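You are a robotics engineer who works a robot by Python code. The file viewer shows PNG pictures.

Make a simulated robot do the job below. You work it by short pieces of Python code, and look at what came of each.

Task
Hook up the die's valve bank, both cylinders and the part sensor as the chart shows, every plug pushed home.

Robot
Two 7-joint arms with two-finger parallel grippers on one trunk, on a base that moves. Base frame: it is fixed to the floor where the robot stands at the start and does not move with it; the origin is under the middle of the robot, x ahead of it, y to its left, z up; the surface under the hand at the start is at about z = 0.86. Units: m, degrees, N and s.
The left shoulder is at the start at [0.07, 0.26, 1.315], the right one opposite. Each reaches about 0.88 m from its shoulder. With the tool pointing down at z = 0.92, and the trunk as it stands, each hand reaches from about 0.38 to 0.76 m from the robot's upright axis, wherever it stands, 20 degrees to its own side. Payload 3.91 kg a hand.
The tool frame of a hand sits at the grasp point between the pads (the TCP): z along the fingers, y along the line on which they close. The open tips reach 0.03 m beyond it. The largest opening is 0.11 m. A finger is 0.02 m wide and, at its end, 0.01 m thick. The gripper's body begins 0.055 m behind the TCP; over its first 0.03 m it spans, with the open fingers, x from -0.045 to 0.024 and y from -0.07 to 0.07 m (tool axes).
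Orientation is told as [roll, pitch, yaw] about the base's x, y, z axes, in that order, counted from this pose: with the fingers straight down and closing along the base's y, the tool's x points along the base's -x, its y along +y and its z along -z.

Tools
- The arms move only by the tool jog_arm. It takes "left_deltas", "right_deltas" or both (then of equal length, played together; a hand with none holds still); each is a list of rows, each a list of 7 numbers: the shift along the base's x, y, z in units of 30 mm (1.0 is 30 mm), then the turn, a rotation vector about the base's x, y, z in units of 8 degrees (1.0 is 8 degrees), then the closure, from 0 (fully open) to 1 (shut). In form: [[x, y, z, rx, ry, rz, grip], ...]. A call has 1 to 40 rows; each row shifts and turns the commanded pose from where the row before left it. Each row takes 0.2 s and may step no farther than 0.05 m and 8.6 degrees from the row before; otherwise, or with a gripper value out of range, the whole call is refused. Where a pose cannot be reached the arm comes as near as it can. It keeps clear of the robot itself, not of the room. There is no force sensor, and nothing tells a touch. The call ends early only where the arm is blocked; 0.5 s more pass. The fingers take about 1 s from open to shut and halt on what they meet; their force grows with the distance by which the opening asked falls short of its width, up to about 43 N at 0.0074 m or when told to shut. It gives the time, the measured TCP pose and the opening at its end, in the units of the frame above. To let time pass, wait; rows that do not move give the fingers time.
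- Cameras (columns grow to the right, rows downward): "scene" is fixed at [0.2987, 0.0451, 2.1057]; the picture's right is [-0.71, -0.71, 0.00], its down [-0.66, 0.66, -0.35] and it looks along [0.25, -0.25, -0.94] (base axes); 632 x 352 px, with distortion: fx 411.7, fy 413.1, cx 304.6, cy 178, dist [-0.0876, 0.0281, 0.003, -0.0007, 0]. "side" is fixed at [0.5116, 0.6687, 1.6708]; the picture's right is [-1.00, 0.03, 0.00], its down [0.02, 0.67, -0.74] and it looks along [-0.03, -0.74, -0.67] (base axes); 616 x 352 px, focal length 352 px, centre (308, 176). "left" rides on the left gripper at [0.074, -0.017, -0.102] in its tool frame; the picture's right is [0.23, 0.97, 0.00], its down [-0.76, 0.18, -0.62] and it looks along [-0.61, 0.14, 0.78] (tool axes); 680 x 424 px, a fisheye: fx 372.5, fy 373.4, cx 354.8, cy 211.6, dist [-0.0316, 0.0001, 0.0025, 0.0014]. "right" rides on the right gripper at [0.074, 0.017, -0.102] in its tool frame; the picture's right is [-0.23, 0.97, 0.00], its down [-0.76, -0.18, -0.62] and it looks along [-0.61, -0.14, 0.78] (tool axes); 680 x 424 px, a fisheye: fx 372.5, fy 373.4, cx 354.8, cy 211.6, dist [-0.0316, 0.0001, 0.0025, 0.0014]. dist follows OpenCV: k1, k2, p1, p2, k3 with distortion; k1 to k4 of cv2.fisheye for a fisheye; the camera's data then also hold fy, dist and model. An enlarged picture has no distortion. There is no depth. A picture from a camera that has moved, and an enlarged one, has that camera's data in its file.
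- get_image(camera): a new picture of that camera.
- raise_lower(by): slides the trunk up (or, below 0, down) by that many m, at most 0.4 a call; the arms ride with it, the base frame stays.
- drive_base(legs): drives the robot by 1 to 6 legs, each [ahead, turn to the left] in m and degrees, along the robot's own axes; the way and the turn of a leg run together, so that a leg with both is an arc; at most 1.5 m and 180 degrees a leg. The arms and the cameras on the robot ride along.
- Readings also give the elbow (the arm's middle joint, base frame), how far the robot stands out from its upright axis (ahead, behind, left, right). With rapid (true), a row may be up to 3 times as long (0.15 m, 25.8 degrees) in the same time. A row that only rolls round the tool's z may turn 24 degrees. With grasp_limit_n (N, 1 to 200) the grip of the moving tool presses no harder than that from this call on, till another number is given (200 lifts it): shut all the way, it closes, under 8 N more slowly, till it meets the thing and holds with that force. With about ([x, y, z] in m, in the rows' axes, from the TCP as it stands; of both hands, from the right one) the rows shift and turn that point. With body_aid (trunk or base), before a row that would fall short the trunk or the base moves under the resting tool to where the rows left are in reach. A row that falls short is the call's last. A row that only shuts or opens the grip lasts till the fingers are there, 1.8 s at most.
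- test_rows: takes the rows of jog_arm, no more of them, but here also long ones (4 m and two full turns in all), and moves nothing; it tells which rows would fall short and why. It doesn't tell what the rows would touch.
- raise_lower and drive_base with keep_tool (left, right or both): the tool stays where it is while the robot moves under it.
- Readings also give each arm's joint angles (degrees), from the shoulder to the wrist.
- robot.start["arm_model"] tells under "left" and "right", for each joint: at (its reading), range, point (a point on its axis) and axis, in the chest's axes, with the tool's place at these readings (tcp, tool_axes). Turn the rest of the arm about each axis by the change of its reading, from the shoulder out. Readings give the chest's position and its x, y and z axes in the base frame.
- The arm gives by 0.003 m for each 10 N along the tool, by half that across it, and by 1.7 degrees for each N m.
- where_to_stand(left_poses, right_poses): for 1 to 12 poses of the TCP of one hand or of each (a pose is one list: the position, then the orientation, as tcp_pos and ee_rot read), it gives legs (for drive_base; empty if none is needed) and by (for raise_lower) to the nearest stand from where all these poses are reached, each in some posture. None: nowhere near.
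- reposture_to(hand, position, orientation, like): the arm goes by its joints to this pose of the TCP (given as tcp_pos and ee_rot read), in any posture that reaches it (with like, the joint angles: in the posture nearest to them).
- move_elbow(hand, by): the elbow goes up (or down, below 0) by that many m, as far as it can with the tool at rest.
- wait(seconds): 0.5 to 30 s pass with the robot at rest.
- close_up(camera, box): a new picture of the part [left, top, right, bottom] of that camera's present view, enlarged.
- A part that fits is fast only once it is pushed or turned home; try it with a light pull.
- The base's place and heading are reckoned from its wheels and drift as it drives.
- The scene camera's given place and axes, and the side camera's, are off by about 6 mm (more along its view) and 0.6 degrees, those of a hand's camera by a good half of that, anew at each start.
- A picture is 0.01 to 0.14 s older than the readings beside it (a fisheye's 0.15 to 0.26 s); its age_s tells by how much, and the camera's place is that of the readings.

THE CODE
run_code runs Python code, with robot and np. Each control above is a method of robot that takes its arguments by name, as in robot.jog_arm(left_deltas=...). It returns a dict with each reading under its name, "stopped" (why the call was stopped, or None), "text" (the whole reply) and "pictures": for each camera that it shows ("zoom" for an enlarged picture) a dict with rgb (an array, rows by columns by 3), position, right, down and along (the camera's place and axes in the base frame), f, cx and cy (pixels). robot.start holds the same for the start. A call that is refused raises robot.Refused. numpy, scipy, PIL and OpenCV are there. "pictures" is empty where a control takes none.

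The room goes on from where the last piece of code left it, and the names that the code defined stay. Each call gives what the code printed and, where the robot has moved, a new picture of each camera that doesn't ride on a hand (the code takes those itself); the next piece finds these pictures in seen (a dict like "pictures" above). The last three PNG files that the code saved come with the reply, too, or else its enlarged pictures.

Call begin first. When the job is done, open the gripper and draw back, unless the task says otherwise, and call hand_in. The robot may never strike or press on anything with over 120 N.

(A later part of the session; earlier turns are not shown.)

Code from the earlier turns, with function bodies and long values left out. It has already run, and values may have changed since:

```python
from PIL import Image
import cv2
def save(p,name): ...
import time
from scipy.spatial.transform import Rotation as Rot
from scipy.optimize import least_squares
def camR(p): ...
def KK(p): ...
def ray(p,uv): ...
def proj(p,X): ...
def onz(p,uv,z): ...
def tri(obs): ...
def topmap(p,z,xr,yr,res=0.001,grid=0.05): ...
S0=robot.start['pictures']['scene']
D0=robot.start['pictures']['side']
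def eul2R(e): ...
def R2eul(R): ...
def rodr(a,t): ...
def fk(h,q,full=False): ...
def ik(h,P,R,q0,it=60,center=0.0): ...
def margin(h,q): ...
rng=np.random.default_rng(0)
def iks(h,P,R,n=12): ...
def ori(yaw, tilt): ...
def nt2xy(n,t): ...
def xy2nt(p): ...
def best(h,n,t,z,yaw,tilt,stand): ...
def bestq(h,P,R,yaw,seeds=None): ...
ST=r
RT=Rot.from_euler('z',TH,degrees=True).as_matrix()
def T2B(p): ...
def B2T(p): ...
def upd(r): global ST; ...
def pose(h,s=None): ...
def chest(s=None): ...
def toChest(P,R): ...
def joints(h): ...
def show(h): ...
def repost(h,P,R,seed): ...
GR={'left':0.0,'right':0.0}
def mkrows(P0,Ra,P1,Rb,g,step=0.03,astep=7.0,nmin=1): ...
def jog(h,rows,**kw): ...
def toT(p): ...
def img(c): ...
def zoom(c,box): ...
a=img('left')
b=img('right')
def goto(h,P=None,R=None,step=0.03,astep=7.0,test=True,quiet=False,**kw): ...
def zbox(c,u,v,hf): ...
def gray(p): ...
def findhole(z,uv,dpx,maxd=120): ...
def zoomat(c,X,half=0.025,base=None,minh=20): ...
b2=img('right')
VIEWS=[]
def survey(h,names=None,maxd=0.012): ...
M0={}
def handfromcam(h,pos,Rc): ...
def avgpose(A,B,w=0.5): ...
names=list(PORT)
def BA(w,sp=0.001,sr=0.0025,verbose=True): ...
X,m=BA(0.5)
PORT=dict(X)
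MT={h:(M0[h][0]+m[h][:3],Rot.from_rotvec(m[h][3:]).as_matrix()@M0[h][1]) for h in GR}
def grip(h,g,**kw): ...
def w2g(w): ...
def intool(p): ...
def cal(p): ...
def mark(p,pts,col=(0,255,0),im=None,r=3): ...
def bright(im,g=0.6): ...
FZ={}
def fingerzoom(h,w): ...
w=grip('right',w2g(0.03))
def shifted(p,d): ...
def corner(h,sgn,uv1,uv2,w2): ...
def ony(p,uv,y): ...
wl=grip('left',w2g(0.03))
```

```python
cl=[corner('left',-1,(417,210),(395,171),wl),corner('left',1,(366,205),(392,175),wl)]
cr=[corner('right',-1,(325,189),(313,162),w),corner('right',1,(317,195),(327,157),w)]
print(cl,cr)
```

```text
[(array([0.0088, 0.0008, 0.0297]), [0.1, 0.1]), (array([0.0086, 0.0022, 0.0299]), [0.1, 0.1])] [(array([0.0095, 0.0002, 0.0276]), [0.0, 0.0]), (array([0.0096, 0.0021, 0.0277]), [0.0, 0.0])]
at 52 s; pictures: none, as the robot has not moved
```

```python
MT['left']=(MT['left'][0]+[0.0008,-0.0015,-0.0008],MT['left'][1]); MT['right']=(MT['right'][0]+[0,-0.0011,0.0013],MT['right'][1])
def BA2():
    HP=[avgpose(V['hp'],handfromcam(V['h'],V['pos'],V['R']),0.5) for V in VIEWS]; nP=len(names)
    def res(x):
        X=dict(zip(names,x[:3*nP].reshape(-1,3)));dv=x[3*nP:].reshape(-1,6);out=[]
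        for V,(P,R),d in zip(VIEWS,HP,dv):
            h=V['h'];R2=Rot.from_rotvec(d[3:]).as_matrix()@R;c=P+d[:3]+R2@MT[h][0];Rc=R2@MT[h][1]
            for k,o in V['obs'].items():
                v=Rc.T@(X[k]-c); out+=list((v[:2]/v[2]-o)/0.0003)
        return np.r_[out,(dv/[.001,.001,.001,.0025,.0025,.0025]).ravel()]
    s=least_squares(res,np.r_[np.concatenate([PORT[k] for k in names]),np.zeros(6*len(VIEWS))],x_scale=0.001)
    dv=s.x[3*nP:].reshape(-1,6)
    for V,d in zip(VIEWS,dv): print(V['h'],(d[:3]*1000).round(1),np.degrees(d[3:]).round(2))
    return dict(zip(names,s.x[:3*nP].reshape(-1,3)))
PORT=BA2()
for k in PORT: print(k,PORT[k])
def chk(h,P,R,seed):
    q,e=ik(h,*toChest(P,R),seed,center=0.3); c,Rc=chest()
    print(h,np.round(P,3),R2eul(R).round(),'q',q.round(),'err %.4f'%e,'m',margin(h,q).min().round(),'elb',(c+Rc@fk(h,q,True)[2][3]).round(2)); return q
DOWN=[30,15,0,60,-15,-85,100]
for P in [(0.625,-0.33,0.90),(0.625,-0.33,0.96),(0.625,-0.33,1.0),(0.625,-0.33,1.05),(0.55,-0.7,1.05),(0.6,-0.75,1.05)]:
    chk('right',P,ori(-90,15),DOWN)
for P in [(0.69,-0.31,0.93),(0.69,-0.17,0.93),(0.69,-0.55,0.93)]:
    chk('right',P,ori(0,15),DOWN)
```

```text
right [-0.4  0.6 -0.4] [0.02 0.03 0.07]
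right [0.1 0.3 0.7] [ 0.04 -0.04 -0.01]
right [-0.8  0.4  0.7] [ 0.14 -0.    0.02]
right [-0.1  0.1 -0.4] [-0.02  0.02 -0.03]
right [0.8 1.9 0.7] [ 0.06 -0.07  0.15]
right [0.9 0.6 0.8] [ 0.22 -0.09 -0.28]
right [-2.9 -2.6  0.1] [-0.36  0.09  0.23]
right [-0.3 -1.6 -0.3] [ 0.04  0.02 -0.08]
left [2.5 0.3 0.1] [ 0.06 -0.08  0.07]
left [-1.2  1.3  0.3] [ 0.04  0.02 -0.06]
left [ 0.8 -0.6 -0.1] [ 0.02 -0.03  0.03]
left [ 0.6  0.5 -0.9] [-0.01  0.02  0.17]
left [ 0.8 -1.2 -0.4] [-0.19  0.   -0.05]
left [-0.2 -0.  -0.6] [-0.02  0.03  0.07]
left [ 0.5 -0.6 -0.4] [ 0.37 -0.01 -0.01]
left [-1.1  0.5 -0.1] [-0.11  0.03  0.08]
LB [ 0.7227 -0.5538  0.9103]
LA [ 0.7245 -0.4456  0.9104]
3B [ 0.726  -0.3515  0.9105]
3A [ 0.7265 -0.3155  0.9105]
2B [ 0.727  -0.2775  0.9106]
2A [ 0.7276 -0.2415  0.9106]
1B [ 0.7281 -0.2035  0.9106]
1A [ 0.7286 -0.1676  0.9108]
CB [ 0.73  -0.074  0.911]
CA [0.7319 0.0335 0.9109]
G3 [0.7337 0.1201 0.9107]
G2 [0.7344 0.1541 0.9107]
G1 [0.7351 0.188  0.9106]
S [0.7367 0.2788 0.9106]
right [ 0.625 -0.33   0.9  ] [ -0. -15. -90.] q [  27.    4.  -33.   71.   23. -100.   94.] err 0.0000 m 15.0 elb [ 0.34 -0.39  1.09]
right [ 0.625 -0.33   0.96 ] [ -0. -15. -90.] q [  28.    7.  -33.   82.   18. -111.   98.] err 0.0000 m 4.0 elb [ 0.35 -0.41  1.1 ]
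right [ 0.625 -0.33   1.   ] [ -0. -15. -90.] q [  30.    7.  -31.   87.   14. -114.  100.] err 0.0269 m 1.0 elb [ 0.36 -0.41  1.1 ]
right [ 0.625 -0.33   1.05 ] [ -0. -15. -90.] q [  32.    7.  -29.   93.   10. -114.  102.] err 0.0973 m 1.0 elb [ 0.37 -0.41  1.11]
right [ 0.55 -0.7   1.05] [ -0. -15. -90.] q [  20.   23.   22.   93.   -3. -113.   64.] err 0.0000 m 2.0 elb [ 0.29 -0.54  1.11]
right [ 0.6  -0.75  1.05] [ -0. -15. -90.] q [  30.   27.   23.   74.  -14. -105.   69.] err 0.0000 m 10.0 elb [ 0.34 -0.56  1.15]
right [ 0.69 -0.31  0.93] [  0. -15.   0.] q [ 31.   5. -12.  69. -51. -80.  60.] err 0.0000 m 28.0 elb [ 0.37 -0.41  1.11]
right [ 0.69 -0.17  0.93] [  0. -15.   0.] q [ 41.  -3. -34.  56. -48. -74.  78.] err 0.0000 m 20.0 elb [ 0.41 -0.35  1.15]
right [ 0.69 -0.55  0.93] [  0. -15.   0.] q [ 32.  19.  12.  59. -55. -73.  37.] err 0.0000 m 29.0 elb [ 0.36 -0.51  1.13]
at 52 s; pictures: none, as the robot has not moved
```

```python
def path_rows(h,wps,step=0.03,astep=7.0):
    P0,Ra=pose(h);rows=[]
    for P,R in wps:
        P=np.array(P,float); rows+=mkrows(P0,Ra,P,R,GR[h],step,astep);P0,Ra=P,R
    return rows
def tpath(h,wps,**kw):
    rows=path_rows(h,wps,**kw); t=robot.test_rows(**{h+'_deltas':rows}); print(len(rows),t['text']); return 'every row is in reach' in t['text']
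tpath('right',[((0.63,-0.36,0.96),ori(0,20)),((0.625,-0.31,0.95),ori(-90,15))])
tpath('right',[((0.60,-0.30,0.97),ori(-20,30)),((0.625,-0.31,0.95),ori(-90,15))])
q1=chk('right',(0.60,-0.40,1.02),ori(0,35),[30,15,0,60,-45,-85,60])
q0=joints('right'); c,Rc=chest()
for s in np.linspace(0,1,9):
    P,R=fk('right',q0+(q1-q0)*s); print((c+Rc@P).round(3),R2eul(Rc@R).round())
```

```text
17 right hand would fall short: row 10, 11, 12, 13, 14, 15, 16, 17 (row 10: joint 5, 7 at its end (1 is at the shoulder); short by 0.004 m and 7.0 degrees; another posture of the arm reaches the last pose; with body_aid the robot looks for a place from which the rows are in reach)
16 right hand would fall short: row 4, 5, 6, 7, 8, 9, 10, 11, 12, 13, 14, 15, 16 (row 4: joint 5, 7 at its end (1 is at the shoulder); short by 0.007 m and 1.0 degrees; another posture of the arm reaches the last pose; with body_aid the robot looks for a place from which the rows are in reach)
right [ 0.6  -0.4   1.02] [  0. -35.   0.] q [  7.  -7.  16. 115. -29. -86.  11.] err 0.0000 m 16.0 elb [ 0.22 -0.34  1.05]
[ 0.577 -0.419  1.02 ] [ -0. -20.  -0.]
[ 0.611 -0.326  1.046] [  5. -30.  11.]
[ 0.636 -0.255  1.085] [  7. -42.  17.]
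[ 0.657 -0.216  1.127] [  8. -51.  19.]
[ 0.675 -0.212  1.157] [  7. -58.  18.]
[ 0.688 -0.239  1.166] [  5. -59.  14.]
[ 0.686 -0.288  1.144] [  3. -56.   8.]
[ 0.66  -0.347  1.092] [  1. -47.   4.]
[ 0.6  -0.4   1.02] [ -0. -35.   0.]
at 52 s; pictures: scene, side
```

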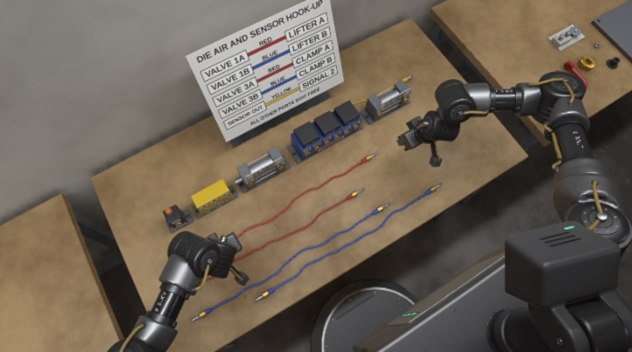

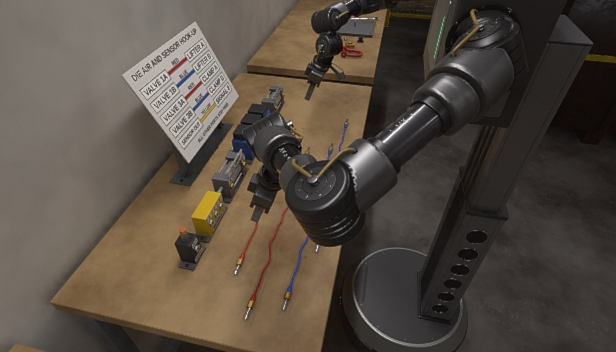

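```python
repost('right',(0.60,-0.40,1.02),ori(0,35),[20,10,0,110,-35,-90,40])
tpath('right',[((0.63,-0.36,0.96),ori(0,20)),((0.625,-0.31,0.95),ori(-90,15))])
```

```text
ik [  6.  -6.  13. 115. -21. -86.   6.] 4.903295852954923e-15
right [ 0.6    -0.3999  1.02  ] [ -0.  -35.1  -0.1] w 0.0304 q [  5.6  -5.8  13.1 115.6 -22.  -85.2   7.4] elb [ 0.215 -0.352  1.049]
16 every row is in reach
at 56 s; pictures: scene, side
```

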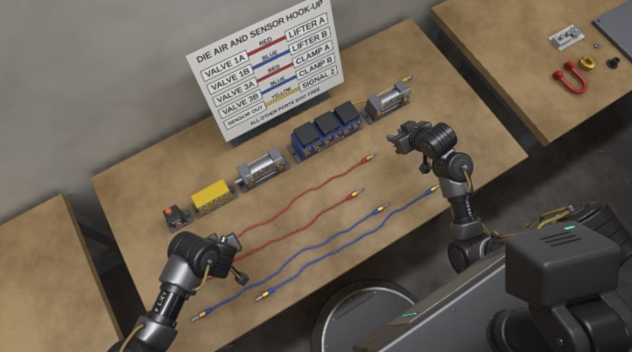

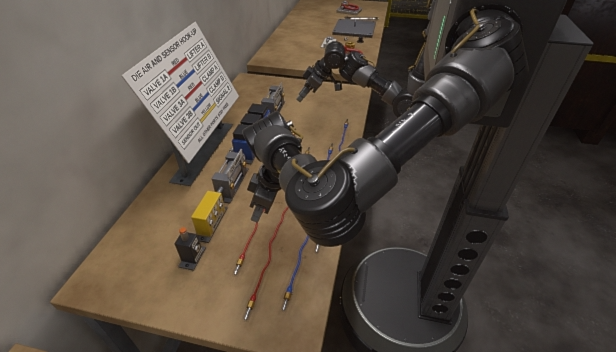

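```python
def gopath(h,wps,quiet=False,**kw):
    rows=path_rows(h,wps,**kw); t=robot.test_rows(**{h+'_deltas':rows[:40]})
    if 'every row is in reach' not in t['text']: print('TEST',t['text']); return None
    r=jog(h,rows)
    if not quiet: show(h)
    return r
def zc(h,X,half=0.04):
    base=img(h); bc=cal(base); uv=proj(bc,X)[0]; d=np.linalg.norm(np.array(X)-bc['position'])
    hf=max(20,half/d*base['f']); H,W=base['rgb'].shape[:2]
    return cal(zoom(h,[max(0,uv[0]-hf),max(0,uv[1]-hf),min(W,uv[0]+hf),min(H,uv[1]+hf)]))
goto('right',(0.58,-0.36,0.97),ori(0,20))
v1=zc('right',(0.628,-0.345,0.873),0.05); save(v1,'a.png')
gopath('right',[((0.63,-0.33,0.96),ori(-45,18)),((0.625,-0.33,0.945),ori(-90,15))])
v2=zc('right',(0.628,-0.345,0.873),0.045); save(v2,'b.png'); save(img('right'),'c.png')
```

```text
right [ 0.5821 -0.362   0.9703] [ -0.1 -19.7  -0.2] w 0.0304 q [  7.2  -2.1   2.3 107.3 -19.5 -94.9  16.4] elb [ 0.228 -0.369  1.048]
right [ 0.6239 -0.3266  0.9434] [  0.3 -15.2 -89.9] w 0.0304 q [  27.3    6.1  -32.9   79.7   17.8 -107.8   98.7] elb [ 0.347 -0.406  1.097]
at 60 s; pictures: scene, side, a.png, b.png, c.png
```

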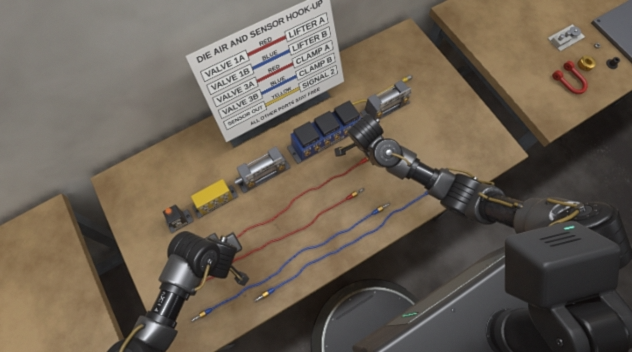

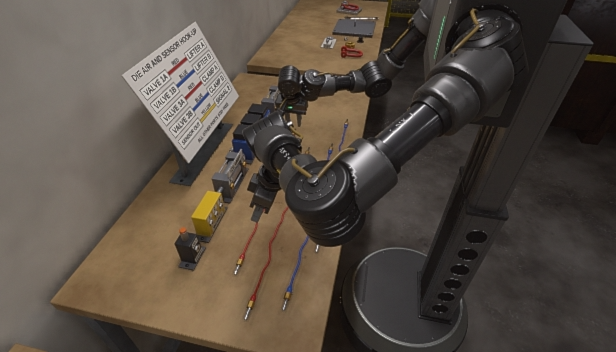

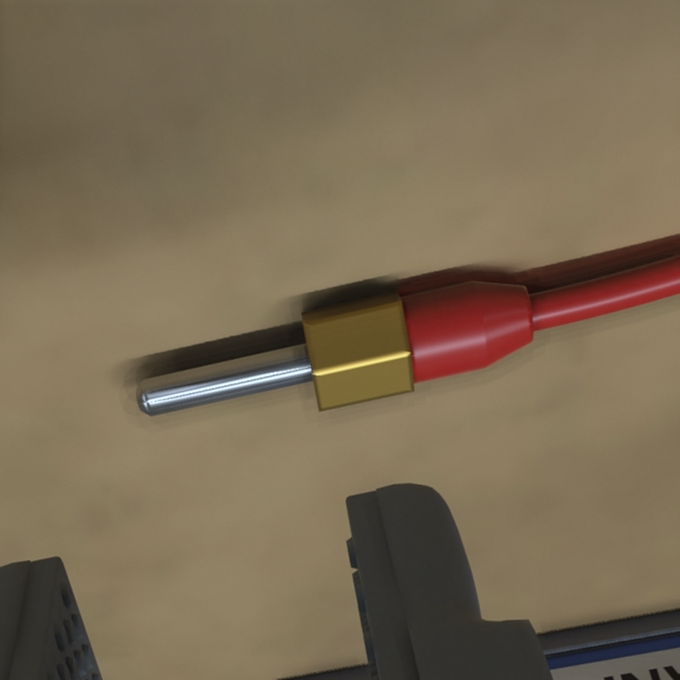

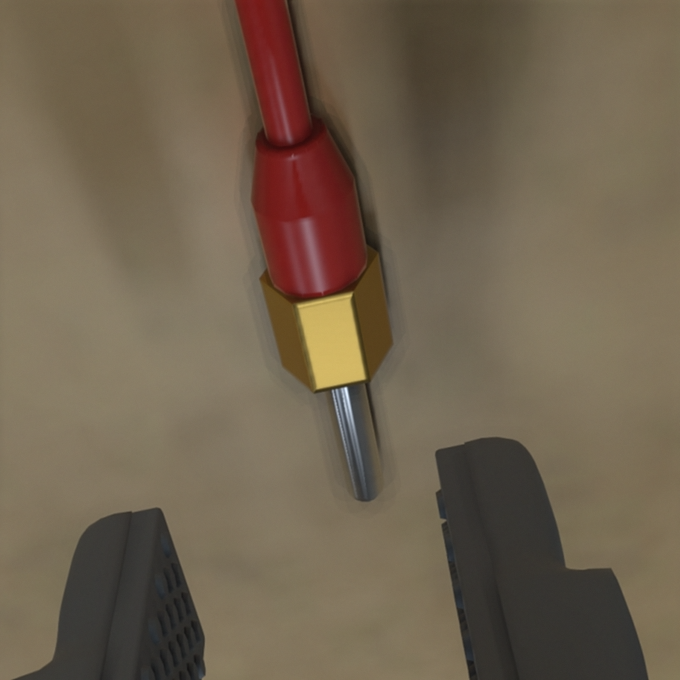

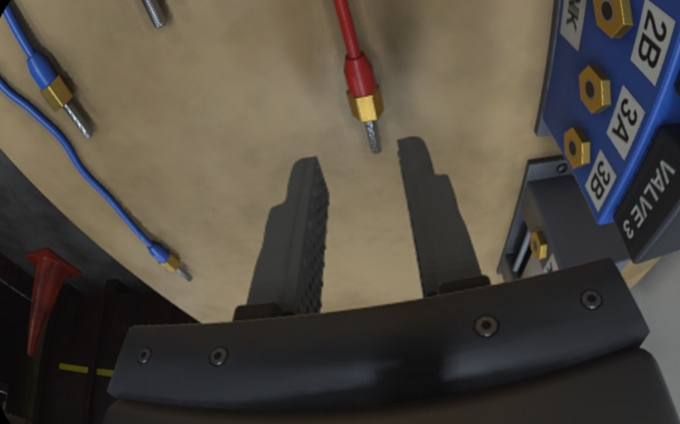

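```python
pts={}
for k,a_,b_ in [('nr',(410,352),(297,302)),('nf',(313,372),(314,390)),('fr',(414,390),(352,291)),('ff',(319,409),(365,380)),('sr',(401,295),(261,279)),('sf',(303,316),(281,364))]:
    pts[k],e=tri([(v1,a_),(v2,b_)]); print(k,pts[k],e)
zt=np.mean([pts[k][2] for k in ('nr','nf','fr','ff')]); za=(pts['sr'][2]+pts['sf'][2])/2; print(zt,za)
for uv in [(138,403),(310,371),(408,339),(484,326),(530,307)]: print(onz(v1,uv,za))
print(onz(v2,(365,490),za),onz(v2,(290,135),za))
d=np.linalg.norm(onz(v1,(240,385),za)-v1['position']); print('mm/px',(onz(v1,(240,385),za)-v1['position'])@v1['along']/v1['f']*1000,(onz(v2,(350,420),za)-v2['position'])@v2['along']/v2['f']*1000)
```

```text
nr [ 0.6256 -0.3306  0.8741] [0.2, 0.2]
nf [ 0.625  -0.3463  0.8742] [0.0, 0.0]
fr [ 0.6333 -0.3306  0.8747] [0.1, 0.1]
ff [ 0.6326 -0.3463  0.8747] [0.1, 0.1]
sr [ 0.6207 -0.3307  0.8666] [0.6, 0.6]
sf [ 0.6203 -0.3464  0.8664] [0.3, 0.3]
0.8744264847326669 0.8664916705574455
[ 0.6303 -0.3766  0.8665]
[ 0.6317 -0.3468  0.8665]
[ 0.6295 -0.3299  0.8665]
[ 0.6304 -0.3173  0.8665]
[ 0.6286 -0.3097  0.8665]
[ 0.6284 -0.376   0.8665] [ 0.6295 -0.3116  0.8665]
mm/px 0.17106463824711354 0.15852582137061072
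at 60 s; pictures: none, as the robot has not moved
```

```python
def onn(p,uv,n):
    o,d=ray(p,uv); return o+d*(n-o[0])/d[0]
cb=cal(b); ca=cal(a); cb2=cal(b2)
print('solenoid top front',onn(cb,(452,197),0.738),onn(cb,(452,197),0.745))
print('blue top',onn(cb,(437,170),0.733))
print('lifter sign top',onn(cb,(362,209),0.730),onn(cb,(248,229),0.730))
print('yellow top',onn(ca,(260,195),0.741))
print('sensor top',onn(ca,(378,222),0.743),'cap',onn(ca,(379,261),0.765))
S1=toT(S0);D1=toT(D0)
print(tri([(S1,(169,210)),(D1,(184,231))]))
print('chart corners',tri([(S1,(226,142)),(D1,(188,163))]),tri([(S1,(344,82)),(D1,(239,96))]),tri([(S1,(186,56)),(D1,(122,76))]))
for tl in (0,5):
    chk('right',(0.629,-0.332,0.891),ori(-90,tl),DOWN)
    for P in [(0.7125,-0.315,0.934),(0.7145,-0.167,0.934),(0.709,-0.554,0.934),(0.66,-0.167,0.934)]: chk('right',P,ori(0,tl),DOWN)
```

```text
solenoid top front [ 0.738  -0.3643  0.9709] [ 0.745  -0.3633  0.9666]
blue top [ 0.733  -0.3721  0.9421]
lifter sign top [ 0.73   -0.4456  0.9709] [ 0.73   -0.5575  0.9693]
yellow top [0.741  0.1599 0.9464]
sensor top [0.743  0.2714 0.9505] cap [0.765  0.2788 0.9784]
(array([0.7575, 0.2828, 0.9768]), [0.4, 0.4])
chart corners (array([0.8597, 0.0448, 0.9873]), [2.0, 2.0]) (array([ 0.8535, -0.3757,  0.9866]), [0.9, 0.9]) (array([0.9843, 0.0399, 1.256 ]), [1.2, 1.2])
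right [ 0.629 -0.332  0.891] [  0.   0. -90.] q [ 22.  -2.  -8.  73.   9. -95.  89.] err 0.0000 m 20.0 elb [ 0.32 -0.36  1.08]
right [ 0.712 -0.315  0.934] [0. 0. 0.] q [ 48.   2. -10.  37. -57. -80.  62.] err 0.0000 m 25.0 elb [ 0.45 -0.39  1.19]
right [ 0.714 -0.167  0.934] [0. 0. 0.] q [ 52. -12. -18.  26. -31. -76.  51.] err 0.0000 m 11.0 elb [ 0.46 -0.29  1.22]
right [ 0.709 -0.554  0.934] [0. 0. 0.] q [ 49.  20.   3.  30. -48. -76.  30.] err 0.0000 m 28.0 elb [ 0.43 -0.51  1.21]
right [ 0.66  -0.167  0.934] [0. 0. 0.] q [ 42. -10. -15.  46. -57. -87.  74.] err 0.0000 m 13.0 elb [ 0.42 -0.31  1.16]
right [ 0.629 -0.332  0.891] [  0.  -5. -90.] q [ 23.  -0. -16.  72.  14. -96.  90.] err 0.0000 m 19.0 elb [ 0.33 -0.37  1.09]
right [ 0.712 -0.315  0.934] [ 0. -5.  0.] q [ 43.   3.  -9.  48. -56. -81.  61.] err 0.0000 m 26.0 elb [ 0.43 -0.4   1.16]
right [ 0.714 -0.167  0.934] [ 0. -5.  0.] q [ 51. -10. -26.  31. -43. -72.  66.] err 0.0000 m 13.0 elb [ 0.45 -0.31  1.21]
right [ 0.709 -0.554  0.934] [ 0. -5.  0.] q [ 44.  20.   4.  38. -53. -74.  35.] err 0.0000 m 31.0 elb [ 0.42 -0.52  1.19]
right [ 0.66  -0.167  0.934] [ 0. -5.  0.] q [ 37.  -9. -18.  55. -52. -87.  71.] err 0.0000 m 14.0 elb [ 0.4  -0.31  1.14]
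at 60 s; pictures: none, as the robot has not moved
```

```python
from scipy.ndimage import map_coordinates
DIM=dict(rp=0.0025,lp=0.030,rh=0.0081,lh=0.016,rb=0.0068,lb=0.0125,rc=0.004,lc=0.020)
def inside(Xp,D):
    x=Xp[...,0];r=np.hypot(Xp[...,1],Xp[...,2]);e=0.00015
    a=np.arctan2(Xp[...,2],Xp[...,1])%(np.pi/3)-np.pi/6
    hexr=D['rh']*np.cos(np.pi/6)/np.cos(a)
    xb=-D['lh']-D['lb'];xc=-D['lh']-D['lc']
    rc=D['rc']+(D['rb']-D['rc'])*np.clip((x-xc)/(xb-xc),0,1)
    return ((x>0)&(x<D['lp']-D['rp'])&(r<D['rp']-e))|((x<-e)&(x>-D['lh']+e)&(r<hexr-e))|((x<=-D['lh']+e)&(x>xc+e)&(r<rc-e))|((x<=xc+e)&(x>xc-0.03)&(r<0.003))
def edges(c,D,kind='hex'):
    # c: camera position in the plug frame. returns points, tangents, weights
    P=[];T=[];W=[];ex=np.array([1.,0,0])
    v=np.array([0,c[1],c[2]]);dv=np.linalg.norm(v);v=v/dv;s=np.cross(ex,v)
    def rev(x,r,slope,w):
        k=np.clip((r+slope*(c[0]-x))/dv,-0.95,0.95)
        for sg in (-1,1):
            u=k*v+sg*np.sqrt(1-k*k)*s; P.append(x*ex+r*u);T.append(ex+slope*u);W.append(w)
    for x in np.linspace(0.002,D['lp']-D['rp'],12): rev(x,D['rp'],0,1)
    ct=(D['lp']-D['rp'])*ex;vv=(c-ct)/np.linalg.norm(c-ct);f=np.cross(vv,s);f*=np.sign(f[0])
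    for a in np.radians([-50,-25,0,25,50]):
        P.append(ct+D['rp']*(np.cos(a)*f+np.sin(a)*s));T.append(-np.sin(a)*f+np.cos(a)*s);W.append(1)
    xb=-D['lh']-D['lb'];xc=-D['lh']-D['lc'];sl=(D['rb']-D['rc'])/(xb-xc)
    for x in np.linspace(xb+0.001,-D['lh']-0.001,6): rev(x,D['rb'],0,1)
    for x in np.linspace(xc+0.001,xb-0.001,4): rev(x,D['rc']+sl*(x-xc),sl,1)
    V=[np.array([0,np.cos(a),np.sin(a)])*D['rh'] for a in np.arange(7)*np.pi/3]
    for i in range(6):
        for x in np.linspace(-D['lh']+0.002,-0.002,5): P.append(V[i]+x*ex);T.append(ex);W.append(0.7)
        for x in (0,-D['lh']):
            for t in (0.25,0.5,0.75): P.append(V[i]*(1-t)+V[i+1]*t+x*ex);T.append(V[i+1]-V[i]);W.append(1)
    P=np.array(P);T=np.array(T);return P,T/np.linalg.norm(T,axis=1)[:,None],np.array(W)
def visible(P,c,D,pp,occ):
    d=c-P;d/=np.linalg.norm(d,axis=1)[:,None]
    X=P[:,None]+d[:,None]*np.r_[np.linspace(0.0006,0.02,40),np.linspace(0.021,0.09,40)][None,:,None]
    hid=inside(X,D)
    if occ is not None:
        Ph,Rh,w=occ; Y=((X@pp[1].T+pp[0])-Ph)@Rh; ay=np.abs(Y[...,1])-w/2
        hid|=(np.abs(Y[...,0])<0.0112)&(Y[...,2]<0.030)&(ay>-0.0007)&(ay<np.where(Y[...,2]>0.008,0.012,0.02))
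    return ~hid.any(1)
def applyd(pp,x): return pp[0]+x[:3], pp[1]@Rot.from_rotvec(x[3:6]).as_matrix()
def fitplug(views,pp,sig=(.004,.004,.004,.5,.1,.1),D=None,ranges=(2.0,1.2,0.7,0.4,0.3),dims=(),occ=None,efn=None,verbose=True):
    D=dict(D or DIM);efn=efn or edges;pp0=pp;x=np.zeros(6+len(dims));D0=dict(D)
    ims=[cv2.GaussianBlur(cv2.cvtColor(bright(v['rgb'],0.7),cv2.COLOR_RGB2LAB).astype(np.float32)*[1,1.5,1.5],(0,0),1.0) for v in views]
    def getD(x): d=dict(D0); d.update({k:D0[k]+x[6+i] for i,k in enumerate(dims)}); return d
    for rg in ranges:
        pp=applyd(pp0,x);D=getD(x);data=[]
        for v,im in zip(views,ims):
            c=pp[1].T@(v['position']-pp[0]);P,T,W=efn(c,D);vis=visible(P,c,D,pp,occ)
            Xw=P@pp[1].T+pp[0];u=proj(v,Xw);t=proj(v,Xw+1e-4*T@pp[1].T)-u;t/=np.linalg.norm(t,axis=1)[:,None]+1e-9;n=np.c_[-t[:,1],t[:,0]]
            sc=v['f']/((pp[0]-v['position'])@v['along'])/1000;k=max(3,rg*sc);ss=np.arange(-k,k+0.01,0.5)
            prof=0
            for o in (-2,0,2):
                q=u[:,None]+n[:,None]*ss[None,:,None]+o*t[:,None]
                prof=prof+np.stack([map_coordinates(im[...,ch],[q[...,1],q[...,0]],order=1,mode='nearest') for ch in range(3)],-1)/3
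            g=np.linalg.norm(np.gradient(prof,axis=1),axis=-1)*2
            j=(np.sqrt(g)*np.exp(-0.5*(ss/(0.8*k))**2)).argmax(1);gm=g[np.arange(len(j)),j]
            H,Wd=im.shape[:2];ok=vis&(gm>2.0)&(j>0)&(j<len(ss)-1)&(u[:,0]>3)&(u[:,1]>3)&(u[:,0]<Wd-3)&(u[:,1]<H-3)
            data.append((v,ok,u+n*ss[j][:,None],n,W,sc,vis))
        def res(x):
            pp=applyd(pp0,x);D=getD(x);out=[]
            for v,ok,tg,n,W,sc,vis in data:
                P,_,_=efn(pp[1].T@(v['position']-pp[0]),D);u=proj(v,P@pp[1].T+pp[0])
                out.append((((u-tg)*n).sum(1)*W/sc/0.2)[ok])
            e=np.concatenate(out);c0=max(0.7,rg/0.2*0.35);e=np.sign(e)*c0*np.sqrt(np.log1p((e/c0)**2))
            return np.r_[e,x[:6]/np.array(sig),x[6:]/0.001]
        s=least_squares(res,x,x_scale=np.r_[[.001]*3,[.03]*3,[.001]*len(dims)],max_nfev=12);x=s.x
    pp=applyd(pp0,x);D=getD(x);ne=len(s.fun)-len(x)
    FIT.update(n=ne,nvis=sum(d[6].sum() for d in data),good=int((np.abs(s.fun[:ne])<0.7).sum()),D=D)
    if verbose: print('fit: %d/%d/%d good'%(FIT['good'],ne,FIT['nvis']),'pos',pp[0],'yaw,pitch,roll',ypr(pp[1]),{k:round(D[k],5) for k in dims})
    return pp
FIT={}
def ypr(R):
    e=Rot.from_matrix(R).as_euler('ZYX',degrees=True); return np.array([e[0],-e[1],e[2]]).round(2)   # pitch>0: pin up
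def mkplug(P,yaw,pitch=0,roll=0): return np.array(P,float),Rot.from_euler('ZYX',[yaw,-pitch,roll],degrees=True).as_matrix()
def overlay(v,pp,D=None,occ=None,efn=None,im=None):
    D=D or DIM;c=pp[1].T@(v['position']-pp[0]);P,T,W=(efn or edges)(c,D);vis=visible(P,c,D,pp,occ)
    return mark(v,P[vis]@pp[1].T+pp[0],(0,255,0),np.ascontiguousarray(bright(v['rgb'],0.75)) if im is None else im,1)
def out(ims,name='a.png',H=520):
    ims=[cv2.resize(i,(int(i.shape[1]*H/i.shape[0]),H),interpolation=cv2.INTER_AREA) for i in ims]; Image.fromarray(np.hstack(ims)).save(name)
t0=time.time()
pp=fitplug([v2],mkplug((0.6288,-0.3463,0.8675),-91))
pa=fitplug([v1],mkplug((0.6288,-0.3463,0.8675),-91))
v1s=dict(v1);v1s['position']=v1['position']+pp[0]-pa[0]
pb=fitplug([v1s,v2],pp,dims=('rp','lp','rh','rb','lb','rc','lc'),ranges=(1,0.7,0.5,0.3,0.3)); print(time.time()-t0)
out([overlay(v1s,pb,FIT['D']),overlay(v2,pb,FIT['D'])],H=680)
```

```text
fit: 75/83/85 good pos [ 0.6295 -0.345   0.8694] yaw,pitch,roll [-90.35  -1.06   0.26] {}
fit: 86/88/89 good pos [ 0.6276 -0.3464  0.8681] yaw,pitch,roll [-89.78  -1.84  -7.62] {}
fit: 162/174/177 good pos [ 0.6294 -0.3451  0.8694] yaw,pitch,roll [-90.41  -1.19  -1.31] {'rp': np.float64(0.00237), 'lp': np.float64(0.0299), 'rh': np.float64(0.00812), 'rb': np.float64(0.00685), 'lb': np.float64(0.012), 'rc': np.float64(0.00423), 'lc': np.float64(0.02007)}
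4.917049169540405
at 60 s; pictures: a.png
```

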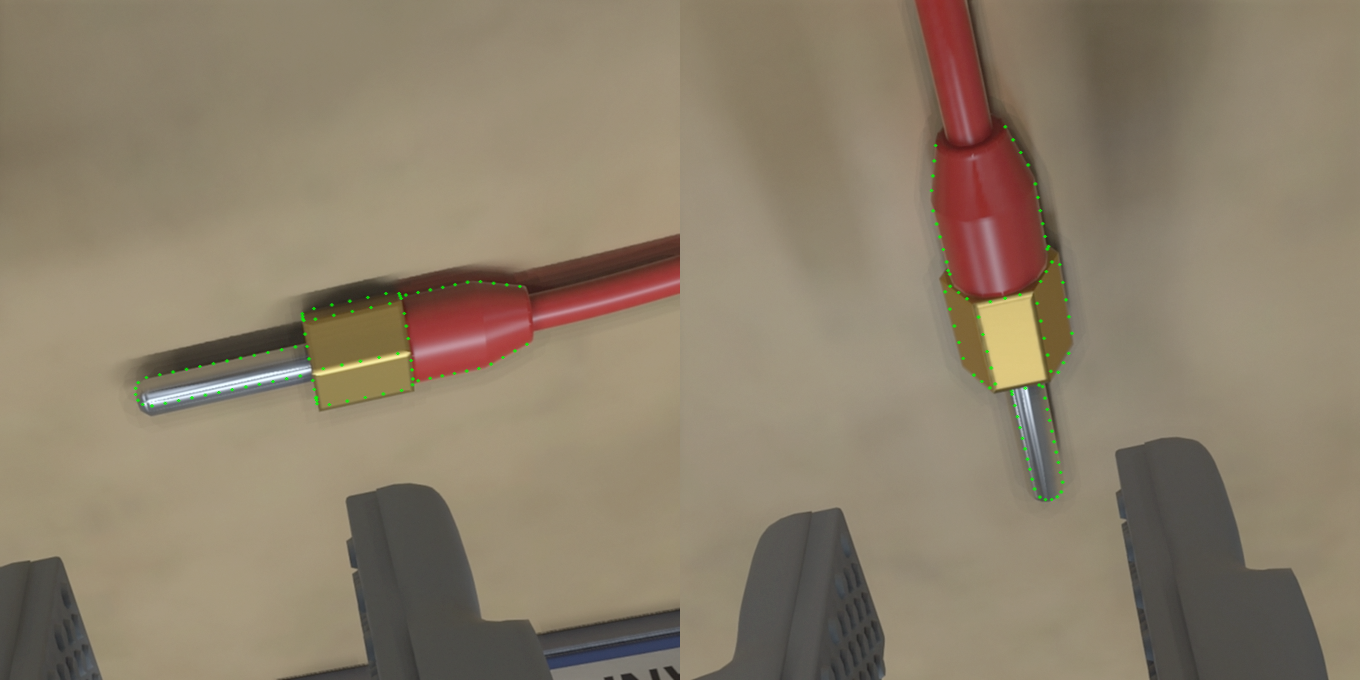

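```python
import inspect
from scipy.ndimage import maximum_filter1d
DIM.update(rp=0.003,lb=0.012,rc=0.0042,rb=0.0069)
def fitplug(views,pp,sig=(.004,.004,.004,.5,.1,.1),D=None,ranges=(2.0,1.2,0.7,0.4,0.3),dims=(),occ=None,efn=None,verbose=True,xmax=None):
    D=dict(D or DIM);efn=efn or edges;pp0=pp;x=np.zeros(6+len(dims));D0=dict(D)
    ims=[cv2.GaussianBlur(cv2.cvtColor(bright(v['rgb'],0.7),cv2.COLOR_RGB2LAB).astype(np.float32)*[1,1.5,1.5],(0,0),1.0) for v in views]
    def getD(x): d=dict(D0); d.update({k:D0[k]+x[6+i] for i,k in enumerate(dims)}); return d
    for rg in ranges:
        pp=applyd(pp0,x);D=getD(x);data=[]
        for v,im in zip(views,ims):
            c=pp[1].T@(v['position']-pp[0]);P,T,W=efn(c,D);vis=visible(P,c,D,pp,occ)
            if xmax is not None: vis&=P[:,0]<xmax
            Xw=P@pp[1].T+pp[0];u=proj(v,Xw);t=proj(v,Xw+1e-4*T@pp[1].T)-u;t/=np.linalg.norm(t,axis=1)[:,None]+1e-9;n=np.c_[-t[:,1],t[:,0]]
            pin=P[:,0]>0.001; uc=proj(v,(np.minimum(P[:,:1],D['lp']-D['rp'])*[1,0,0])@pp[1].T+pp[0]); n*=np.where(((u-uc)*n).sum(1)<0,-1,1)[:,None]
            sc=v['f']/((pp[0]-v['position'])@v['along'])/1000;k=max(3,round(rg*sc));ss=np.arange(-k,k+10.01,0.5);nk=int(4*k+1)
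            prof=0
            for o in (-2,0,2):
                q=u[:,None]+n[:,None]*ss[None,:,None]+o*t[:,None]
                prof=prof+np.stack([map_coordinates(im[...,ch],[q[...,1],q[...,0]],order=1,mode='nearest') for ch in range(3)],-1)/3
            g=np.linalg.norm(np.gradient(prof,axis=1),axis=-1)*2
            go=np.max([g[:,o:o+nk] for o in range(8,19)],0);g=g[:,:nk];ss=ss[:nk]
            score=np.where(pin[:,None],np.sqrt(g)/(1+go/2.5),np.sqrt(g))
            peak=g>=maximum_filter1d(g,3,axis=1)
            j=(score*peak*np.exp(-0.5*(ss/(0.8*k))**2)).argmax(1);gm=g[np.arange(len(j)),j]
            H,Wd=im.shape[:2];ok=vis&(gm>1.8)&(j>0)&(j<len(ss)-1)&(u[:,0]>3)&(u[:,1]>3)&(u[:,0]<Wd-3)&(u[:,1]<H-3)
            data.append((v,ok,u+n*ss[j][:,None],n,W,sc,vis))
        def res(x):
            pp=applyd(pp0,x);D=getD(x);out=[]
            for v,ok,tg,n,W,sc,vis in data:
                P,_,_=efn(pp[1].T@(v['position']-pp[0]),D);u=proj(v,P@pp[1].T+pp[0])
                out.append((((u-tg)*n).sum(1)*W/sc/0.2)[ok])
            e=np.concatenate(out);c0=max(0.7,rg/0.2*0.35);e=np.sign(e)*c0*np.sqrt(np.log1p((e/c0)**2))
            return np.r_[e,x[:6]/np.array(sig),x[6:]/0.001]
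        s=least_squares(res,x,x_scale=np.r_[[.001]*3,[.03]*3,[.001]*len(dims)],max_nfev=10);x=s.x
    pp=applyd(pp0,x);D=getD(x);ne=len(s.fun)-len(x)
    FIT.update(n=ne,nvis=sum(d[6].sum() for d in data),good=int((np.abs(s.fun[:ne])<0.7).sum()),D=D)
    if verbose: print('fit: %d/%d/%d good'%(FIT['good'],ne,FIT['nvis']),'pos',pp[0],'yaw,pitch,roll',ypr(pp[1]),{k:round(float(D[k]),5) for k in dims})
    return pp
pp=fitplug([v2],mkplug((0.6288,-0.3463,0.8675),-91))
pa=fitplug([v1],mkplug((0.6288,-0.3463,0.8675),-91))
v1s=dict(v1);v1s['position']=v1['position']+pp[0]-pa[0]
pb=fitplug([v1s,v2],pp,dims=('rp','lp','rh','rb','lb','rc','lc'),ranges=(1,0.7,0.5,0.3,0.3))
TILT=6.0; ZA=0.8675
def grasppose(pp,back=0.0135,over=0.0062,tilt=None):
    # 'over': how far the lowest pad corner lies below the plug's axis
    tilt=TILT if tilt is None else tilt
    yaw=ypr(pp[1])[0];R=ori(yaw,tilt);f=np.array([np.cos(np.radians(yaw)),np.sin(np.radians(yaw)),0])
    low=R@[0.01,0,0.029]; mid=R@[0,0,0.024]
    P=pp[0]-back*f-(mid@f)*f; P[2]=pp[0][2]-over-low[2]
    return P,R
G,RG=grasppose((np.array([0.6292,-0.3458,ZA]),pb[1]));print(G)
grip('right',w2g(0.034))
goto('right',G+[0,0,0.018],RG)
v3=zc('right',pb[0],0.04); p3=fitplug([v3],(np.array([0.6292,-0.3458,ZA]),pb[1]),occ=(*v3['hp'],0.034))
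out([overlay(v1s,pb,FIT['D']),overlay(v3,p3)],H=600)
```

```text
fit: 76/83/85 good pos [ 0.6291 -0.3455  0.8688] yaw,pitch,roll [-90.92  -1.08  -1.94] {}
fit: 90/96/97 good pos [ 0.6273 -0.3465  0.869 ] yaw,pitch,roll [-90.06  -0.15  -5.07] {}
fit: 143/162/179 good pos [ 0.6292 -0.3456  0.8688] yaw,pitch,roll [-90.71   0.5   -4.64] {'rp': 0.00309, 'lp': 0.02959, 'rh': 0.00831, 'rb': 0.00692, 'lb': 0.01166, 'rc': 0.00426, 'lc': 0.02002}
[ 0.6294 -0.3298  0.8912]
right [ 0.6292 -0.3313  0.9098] [ -0.4  -6.  -90.7] w 0.0336 q [ 24.4   0.9 -19.1  74.1  17.6 -99.8  89.8] elb [ 0.33  -0.379  1.092]
fit: 56/63/84 good pos [ 0.63   -0.3469  0.8686] yaw,pitch,roll [-89.13  -0.37   5.86] {}
at 62 s; pictures: scene, side, a.png
```

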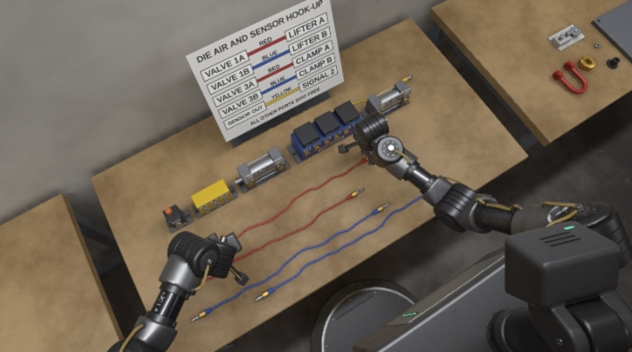

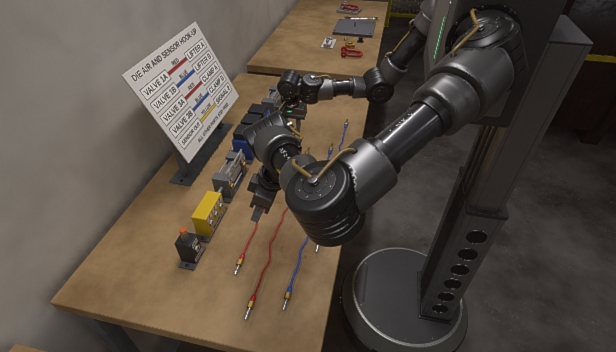

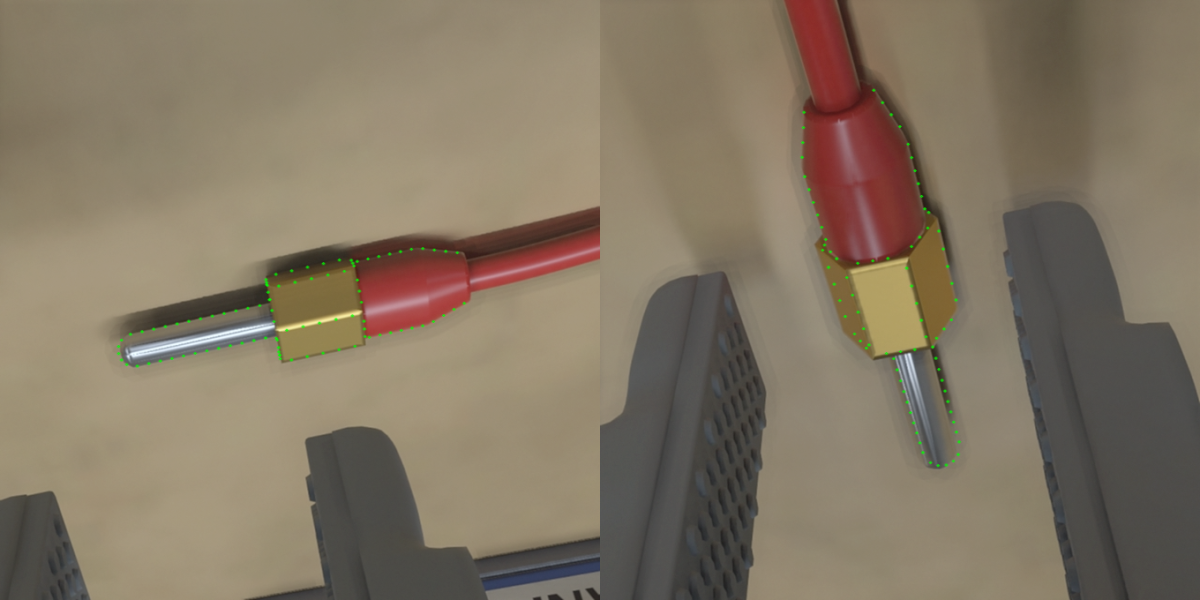

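```python
DIM.update(rp=0.003,rh=0.0082,lb=0.0118,rb=0.0069,lp=0.0298)
def prep(v):
    if 'lab' not in v: v['lab']=cv2.GaussianBlur(cv2.cvtColor(bright(v['rgb'],0.7),cv2.COLOR_RGB2LAB).astype(np.float32)*np.float32([1,1.5,1.5]),(0,0),1.0)
    return v['lab']
def fit1(views,pp0,x,sig,D,ranges,occ,efn,xmax):
    for rg in ranges:
        pp=applyd(pp0,x);data=[]
        for v in views:
            im=prep(v);c=pp[1].T@(v['position']-pp[0]);P,T,W=efn(c,D);vis=visible(P,c,D,pp,occ)
            if xmax is not None: vis&=P[:,0]<xmax
            P,T,W=P[vis],T[vis],W[vis]
            if len(P)==0: continue
            Xw=P@pp[1].T+pp[0];u=proj(v,Xw);t=proj(v,Xw+1e-4*T@pp[1].T)-u;t/=np.linalg.norm(t,axis=1)[:,None]+1e-9;n=np.c_[-t[:,1],t[:,0]]
            pin=P[:,0]>0.001; uc=proj(v,(np.minimum(P[:,:1],D['lp']-D['rp'])*[1,0,0])@pp[1].T+pp[0]); n*=np.where(((u-uc)*n).sum(1)<0,-1,1)[:,None]
            sc=v['f']/((pp[0]-v['position'])@v['along'])/1000;k=max(3,round(rg*sc));ss=np.arange(-k,k+10.01,0.5);nk=int(4*k+1)
            prof=0
            for o in (-2,0,2):
                q=(u[:,None]+n[:,None]*ss[None,:,None]+o*t[:,None]).astype(np.float32)
                prof=prof+cv2.remap(im,q[...,0].copy(),q[...,1].copy(),cv2.INTER_LINEAR,borderMode=cv2.BORDER_REPLICATE)/3
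            g=np.linalg.norm(np.gradient(prof,axis=1),axis=-1)*2
            go=np.max([g[:,o:o+nk] for o in range(8,19)],0);g=g[:,:nk];ss=ss[:nk]
            score=np.where(pin[:,None],np.sqrt(g)/(1+go/4),np.sqrt(g))*(g>=maximum_filter1d(g,3,axis=1))
            j=(score*np.exp(-0.5*(ss/(0.8*k))**2)).argmax(1);ar=np.arange(len(j));gm=g[ar,j]
            H,Wd=im.shape[:2];ok=(gm>1.8)&(j>0)&(j<len(ss)-1)&(u[:,0]>3)&(u[:,1]>3)&(u[:,0]<Wd-3)&(u[:,1]<H-3)
            data.append((v,P[ok],(u+n*ss[j][:,None])[ok],n[ok],W[ok]/sc/0.2,np.minimum(np.sqrt(gm[ok]/8),1),len(P)))
        def res(x):
            pp=applyd(pp0,x)
            return np.concatenate([((proj(v,P@pp[1].T+pp[0])-tg)*n).sum(1)*W for v,P,tg,n,W,_,_ in data])
        c0=max(0.7,rg/0.2*0.35);e=res(x);J=np.array([(res(x+np.eye(6)[i]*1e-5)-e)/1e-5 for i in range(6)]).T;dx=np.zeros(6)
        for it in range(8):
            w=1/(1+((e+J@dx)/c0)**2);A=(J.T*w)@J+np.diag(1/sig**2)
            dx=-np.linalg.solve(A,(J.T*w)@e+x/sig**2)
        x=x+dx
    e=res(x);st=np.concatenate([d[5] for d in data]);nv=sum(d[6] for d in data)
    return (st*np.exp(-0.5*(e/0.7)**2)).sum()/nv-0.004*((x/sig)**2).sum(),x,np.sqrt(np.diag(np.linalg.inv(A)))
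def fitplug(views,pp,sig=(.004,.004,.004,.6,.08,.08),D=None,occ=None,efn=None,verbose=True,xmax=None,n=14,spread=1.0):
    D=D or DIM;efn=efn or edges;sig=np.array(sig,float);rs=[]
    sp=np.minimum(sig*0.6,np.array([.001,.001,.001,.25,.025,.025])*spread)
    for i in range(n): rs.append(fit1(views,pp,rng.normal(size=6)*sp*(i>0),sig,D,(2.0*spread,1.5,1.0,0.6,0.35),occ,efn,xmax))
    for rep in range(2):
        b_=max(rs,key=lambda r:r[0])
        for i in range(4): rs.append(fit1(views,pp,b_[1]+rng.normal(size=6)*sp*0.4/spread,sig,D,(1.0,0.6,0.4,0.3),occ,efn,xmax))
    s,x,sd=max(rs,key=lambda r:r[0]);q=applyd(pp,x);FIT['score']=s
    if verbose: print('fit %.2f'%s,'pos',q[0],'ypr',ypr(q[1]),'sd',(sd[:3]*1000).round(2),np.degrees(sd[3:]).round(1))
    return q
t0=time.time()
for v in (v1,v2,v3): p3=fitplug([v],mkplug((0.6292,-0.3458,ZA),-90.7),occ=(*v['hp'],0.034))
print(time.time()-t0)
out([overlay(v3,p3)])
```

```text
fit 0.85 pos [ 0.6273 -0.3465  0.8691] ypr [-89.98  -0.15   0.86] sd [0.36 0.04 0.4 ] [0.7 0.4 0.3]
fit 0.72 pos [ 0.6292 -0.3453  0.8691] ypr [-90.92  -0.76  -1.44] sd [0.04 0.46 0.55] [0.9 0.3 0.1]
fit 0.60 pos [ 0.6299 -0.3468  0.8683] ypr [-89.46  -2.83   1.21] sd [0.07 0.44 0.5 ] [0.9 0.7 0.1]
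2.224381446838379
at 62 s; pictures: a.png
```

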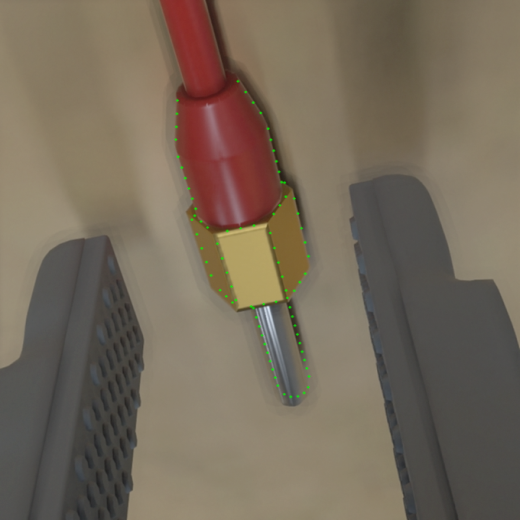

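```python
ZA=0.868
def moverel(h,d=(0,0,0),rv=(0,0,0),n=1,**kw):
    row=list(map(float,np.r_[T2B(d)/n/0.03,RT@np.array(rv,float)/n/8,GR[h]])); return jog(h,[row]*n,**kw)
def tomove(h,hp,P,R,step=0.01,**kw):
    rows=mkrows(hp[0],hp[1],P,R,GR[h],step,5.0); return jog(h,rows,**kw)
G,RG=grasppose(mkplug((0.6295,-0.3465,ZA),-90.5))
tomove('right',v3['hp'],G,RG,0.006); show('right'); print(G)
v4=zc('right',(0.6295,-0.3465,ZA),0.04); p4=fitplug([v4],mkplug((0.6295,-0.3465,ZA),-90.5),sig=(.002,.002,.001,.3,.01,.03),occ=(*v4['hp'],0.034))
print('in tool',v4['hp'][1].T@(p4[0]-v4['hp'][0]))
print(grip('right',1.0)); show('right')
v5=zc('right',(0.6295,-0.3465,ZA),0.04)
out([overlay(v4,p4,occ=(*v4['hp'],0.034)),bright(v5['rgb'],0.75)])
```

```text
right [ 0.6293 -0.3306  0.8931] [  0.   -6.4 -90.3] w 0.0336 q [ 24.    0.4 -19.   71.3  17.5 -96.1  89.5] elb [ 0.329 -0.374  1.086]
[ 0.6296 -0.3305  0.8917]
fit 0.70 pos [ 0.63   -0.3462  0.8692] ypr [-90.1   -0.34  -0.07] sd [0.06 0.35 0.36] [0.7 0.3 0.1]
in tool [-0.013   0.0006  0.0253]
0.0153
right [ 0.6294 -0.3306  0.8928] [  0.   -6.4 -90.3] w 0.0153 q [ 24.    0.3 -18.9  71.2  17.4 -96.1  89.5] elb [ 0.33  -0.375  1.088]
at 64 s; pictures: scene, side, a.png
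```

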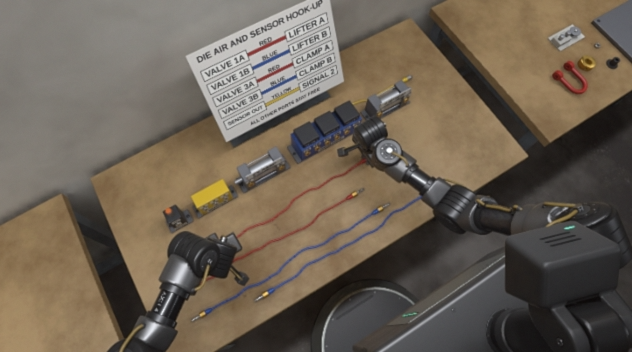

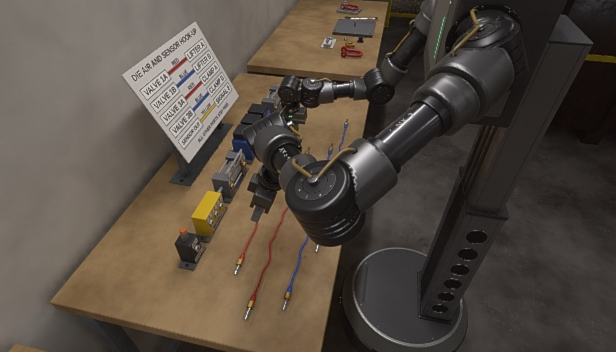

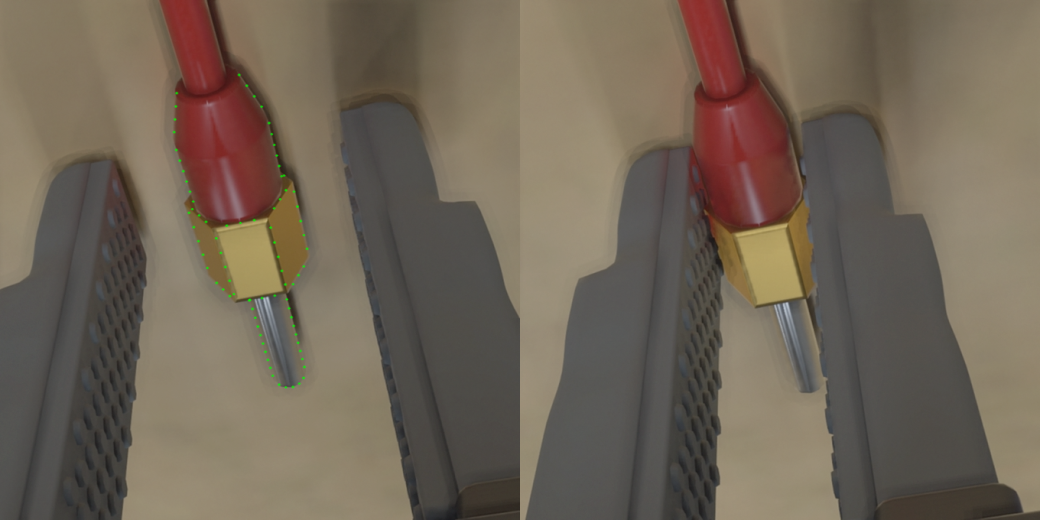

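```python
PYAW=-0.9
AX=np.array([np.cos(np.radians(PYAW)),np.sin(np.radians(PYAW)),0]); LAT=np.array([-AX[1],AX[0],0]); UP=np.array([0,0,1.])
def rel(hp,pp): return hp[1].T@(pp[0]-hp[0]),hp[1].T@pp[1]
def absp(hp,rp): return hp[0]+hp[1]@rp[0],hp[1]@rp[1]
HOLD={}
p5=fitplug([v5],p4,sig=(.002,.002,.001,.3,.02,.03),occ=(*v5['hp'],0.0153)); HOLD['right']=rel(v5['hp'],p5); print(HOLD['right'][0])
def handfor(h,port,gap,D=None):
    # hand pose that puts the pin tip 'gap' before the port face, on its axis
    D=D or DIM;t,Rr=HOLD[h];R=ori(PYAW,TILT);a=R@Rr[:,0]
    v=np.cross(a,AX);R=Rot.from_rotvec(v/max(np.linalg.norm(v),1e-9)*np.arcsin(np.linalg.norm(v))).as_matrix()@R
    return PORT[port]-AX*(gap+D['lp'])-R@t,R
P,R=handfor('right','3A',0.02);print(P,R2eul(R))
gopath('right',[((0.629,-0.33,0.935),ori(-90,6)),((0.635,-0.318,0.94),ori(-45,6)),((0.64,P[1],P[2]),R),(P,R)],step=0.015,astep=6)
goto('left',(0.62,-0.10,0.985),ori(-70,35))
out([img('left')['rgb'],img('right')['rgb']],H=424)
```

```text
fit 0.62 pos [ 0.6302 -0.3466  0.8701] ypr [-89.25   0.01   5.46] sd [0.09 0.43 0.45] [0.9 0.4 0.2]
[-0.0135  0.0006  0.0242]
[ 0.6606 -0.3148  0.9331] [ 0.0035 -6.3646 -1.9983]
right [ 0.66   -0.3127  0.9307] [ 0.2 -6.  -2. ] w 0.0153 q [ 25.1  -3.   -3.9  75.7 -17.8 -95.1  24. ] elb [ 0.337 -0.358  1.091]
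left [ 0.6199 -0.1017  0.984 ] [  0.2 -34.7 -70.2] w 0.0303 q [ 59.3  22.1 -83.7  86.8 -45.7 -18.1  66.8] elb [0.467 0.249 1.239]
at 71 s; pictures: scene, side, a.png
```

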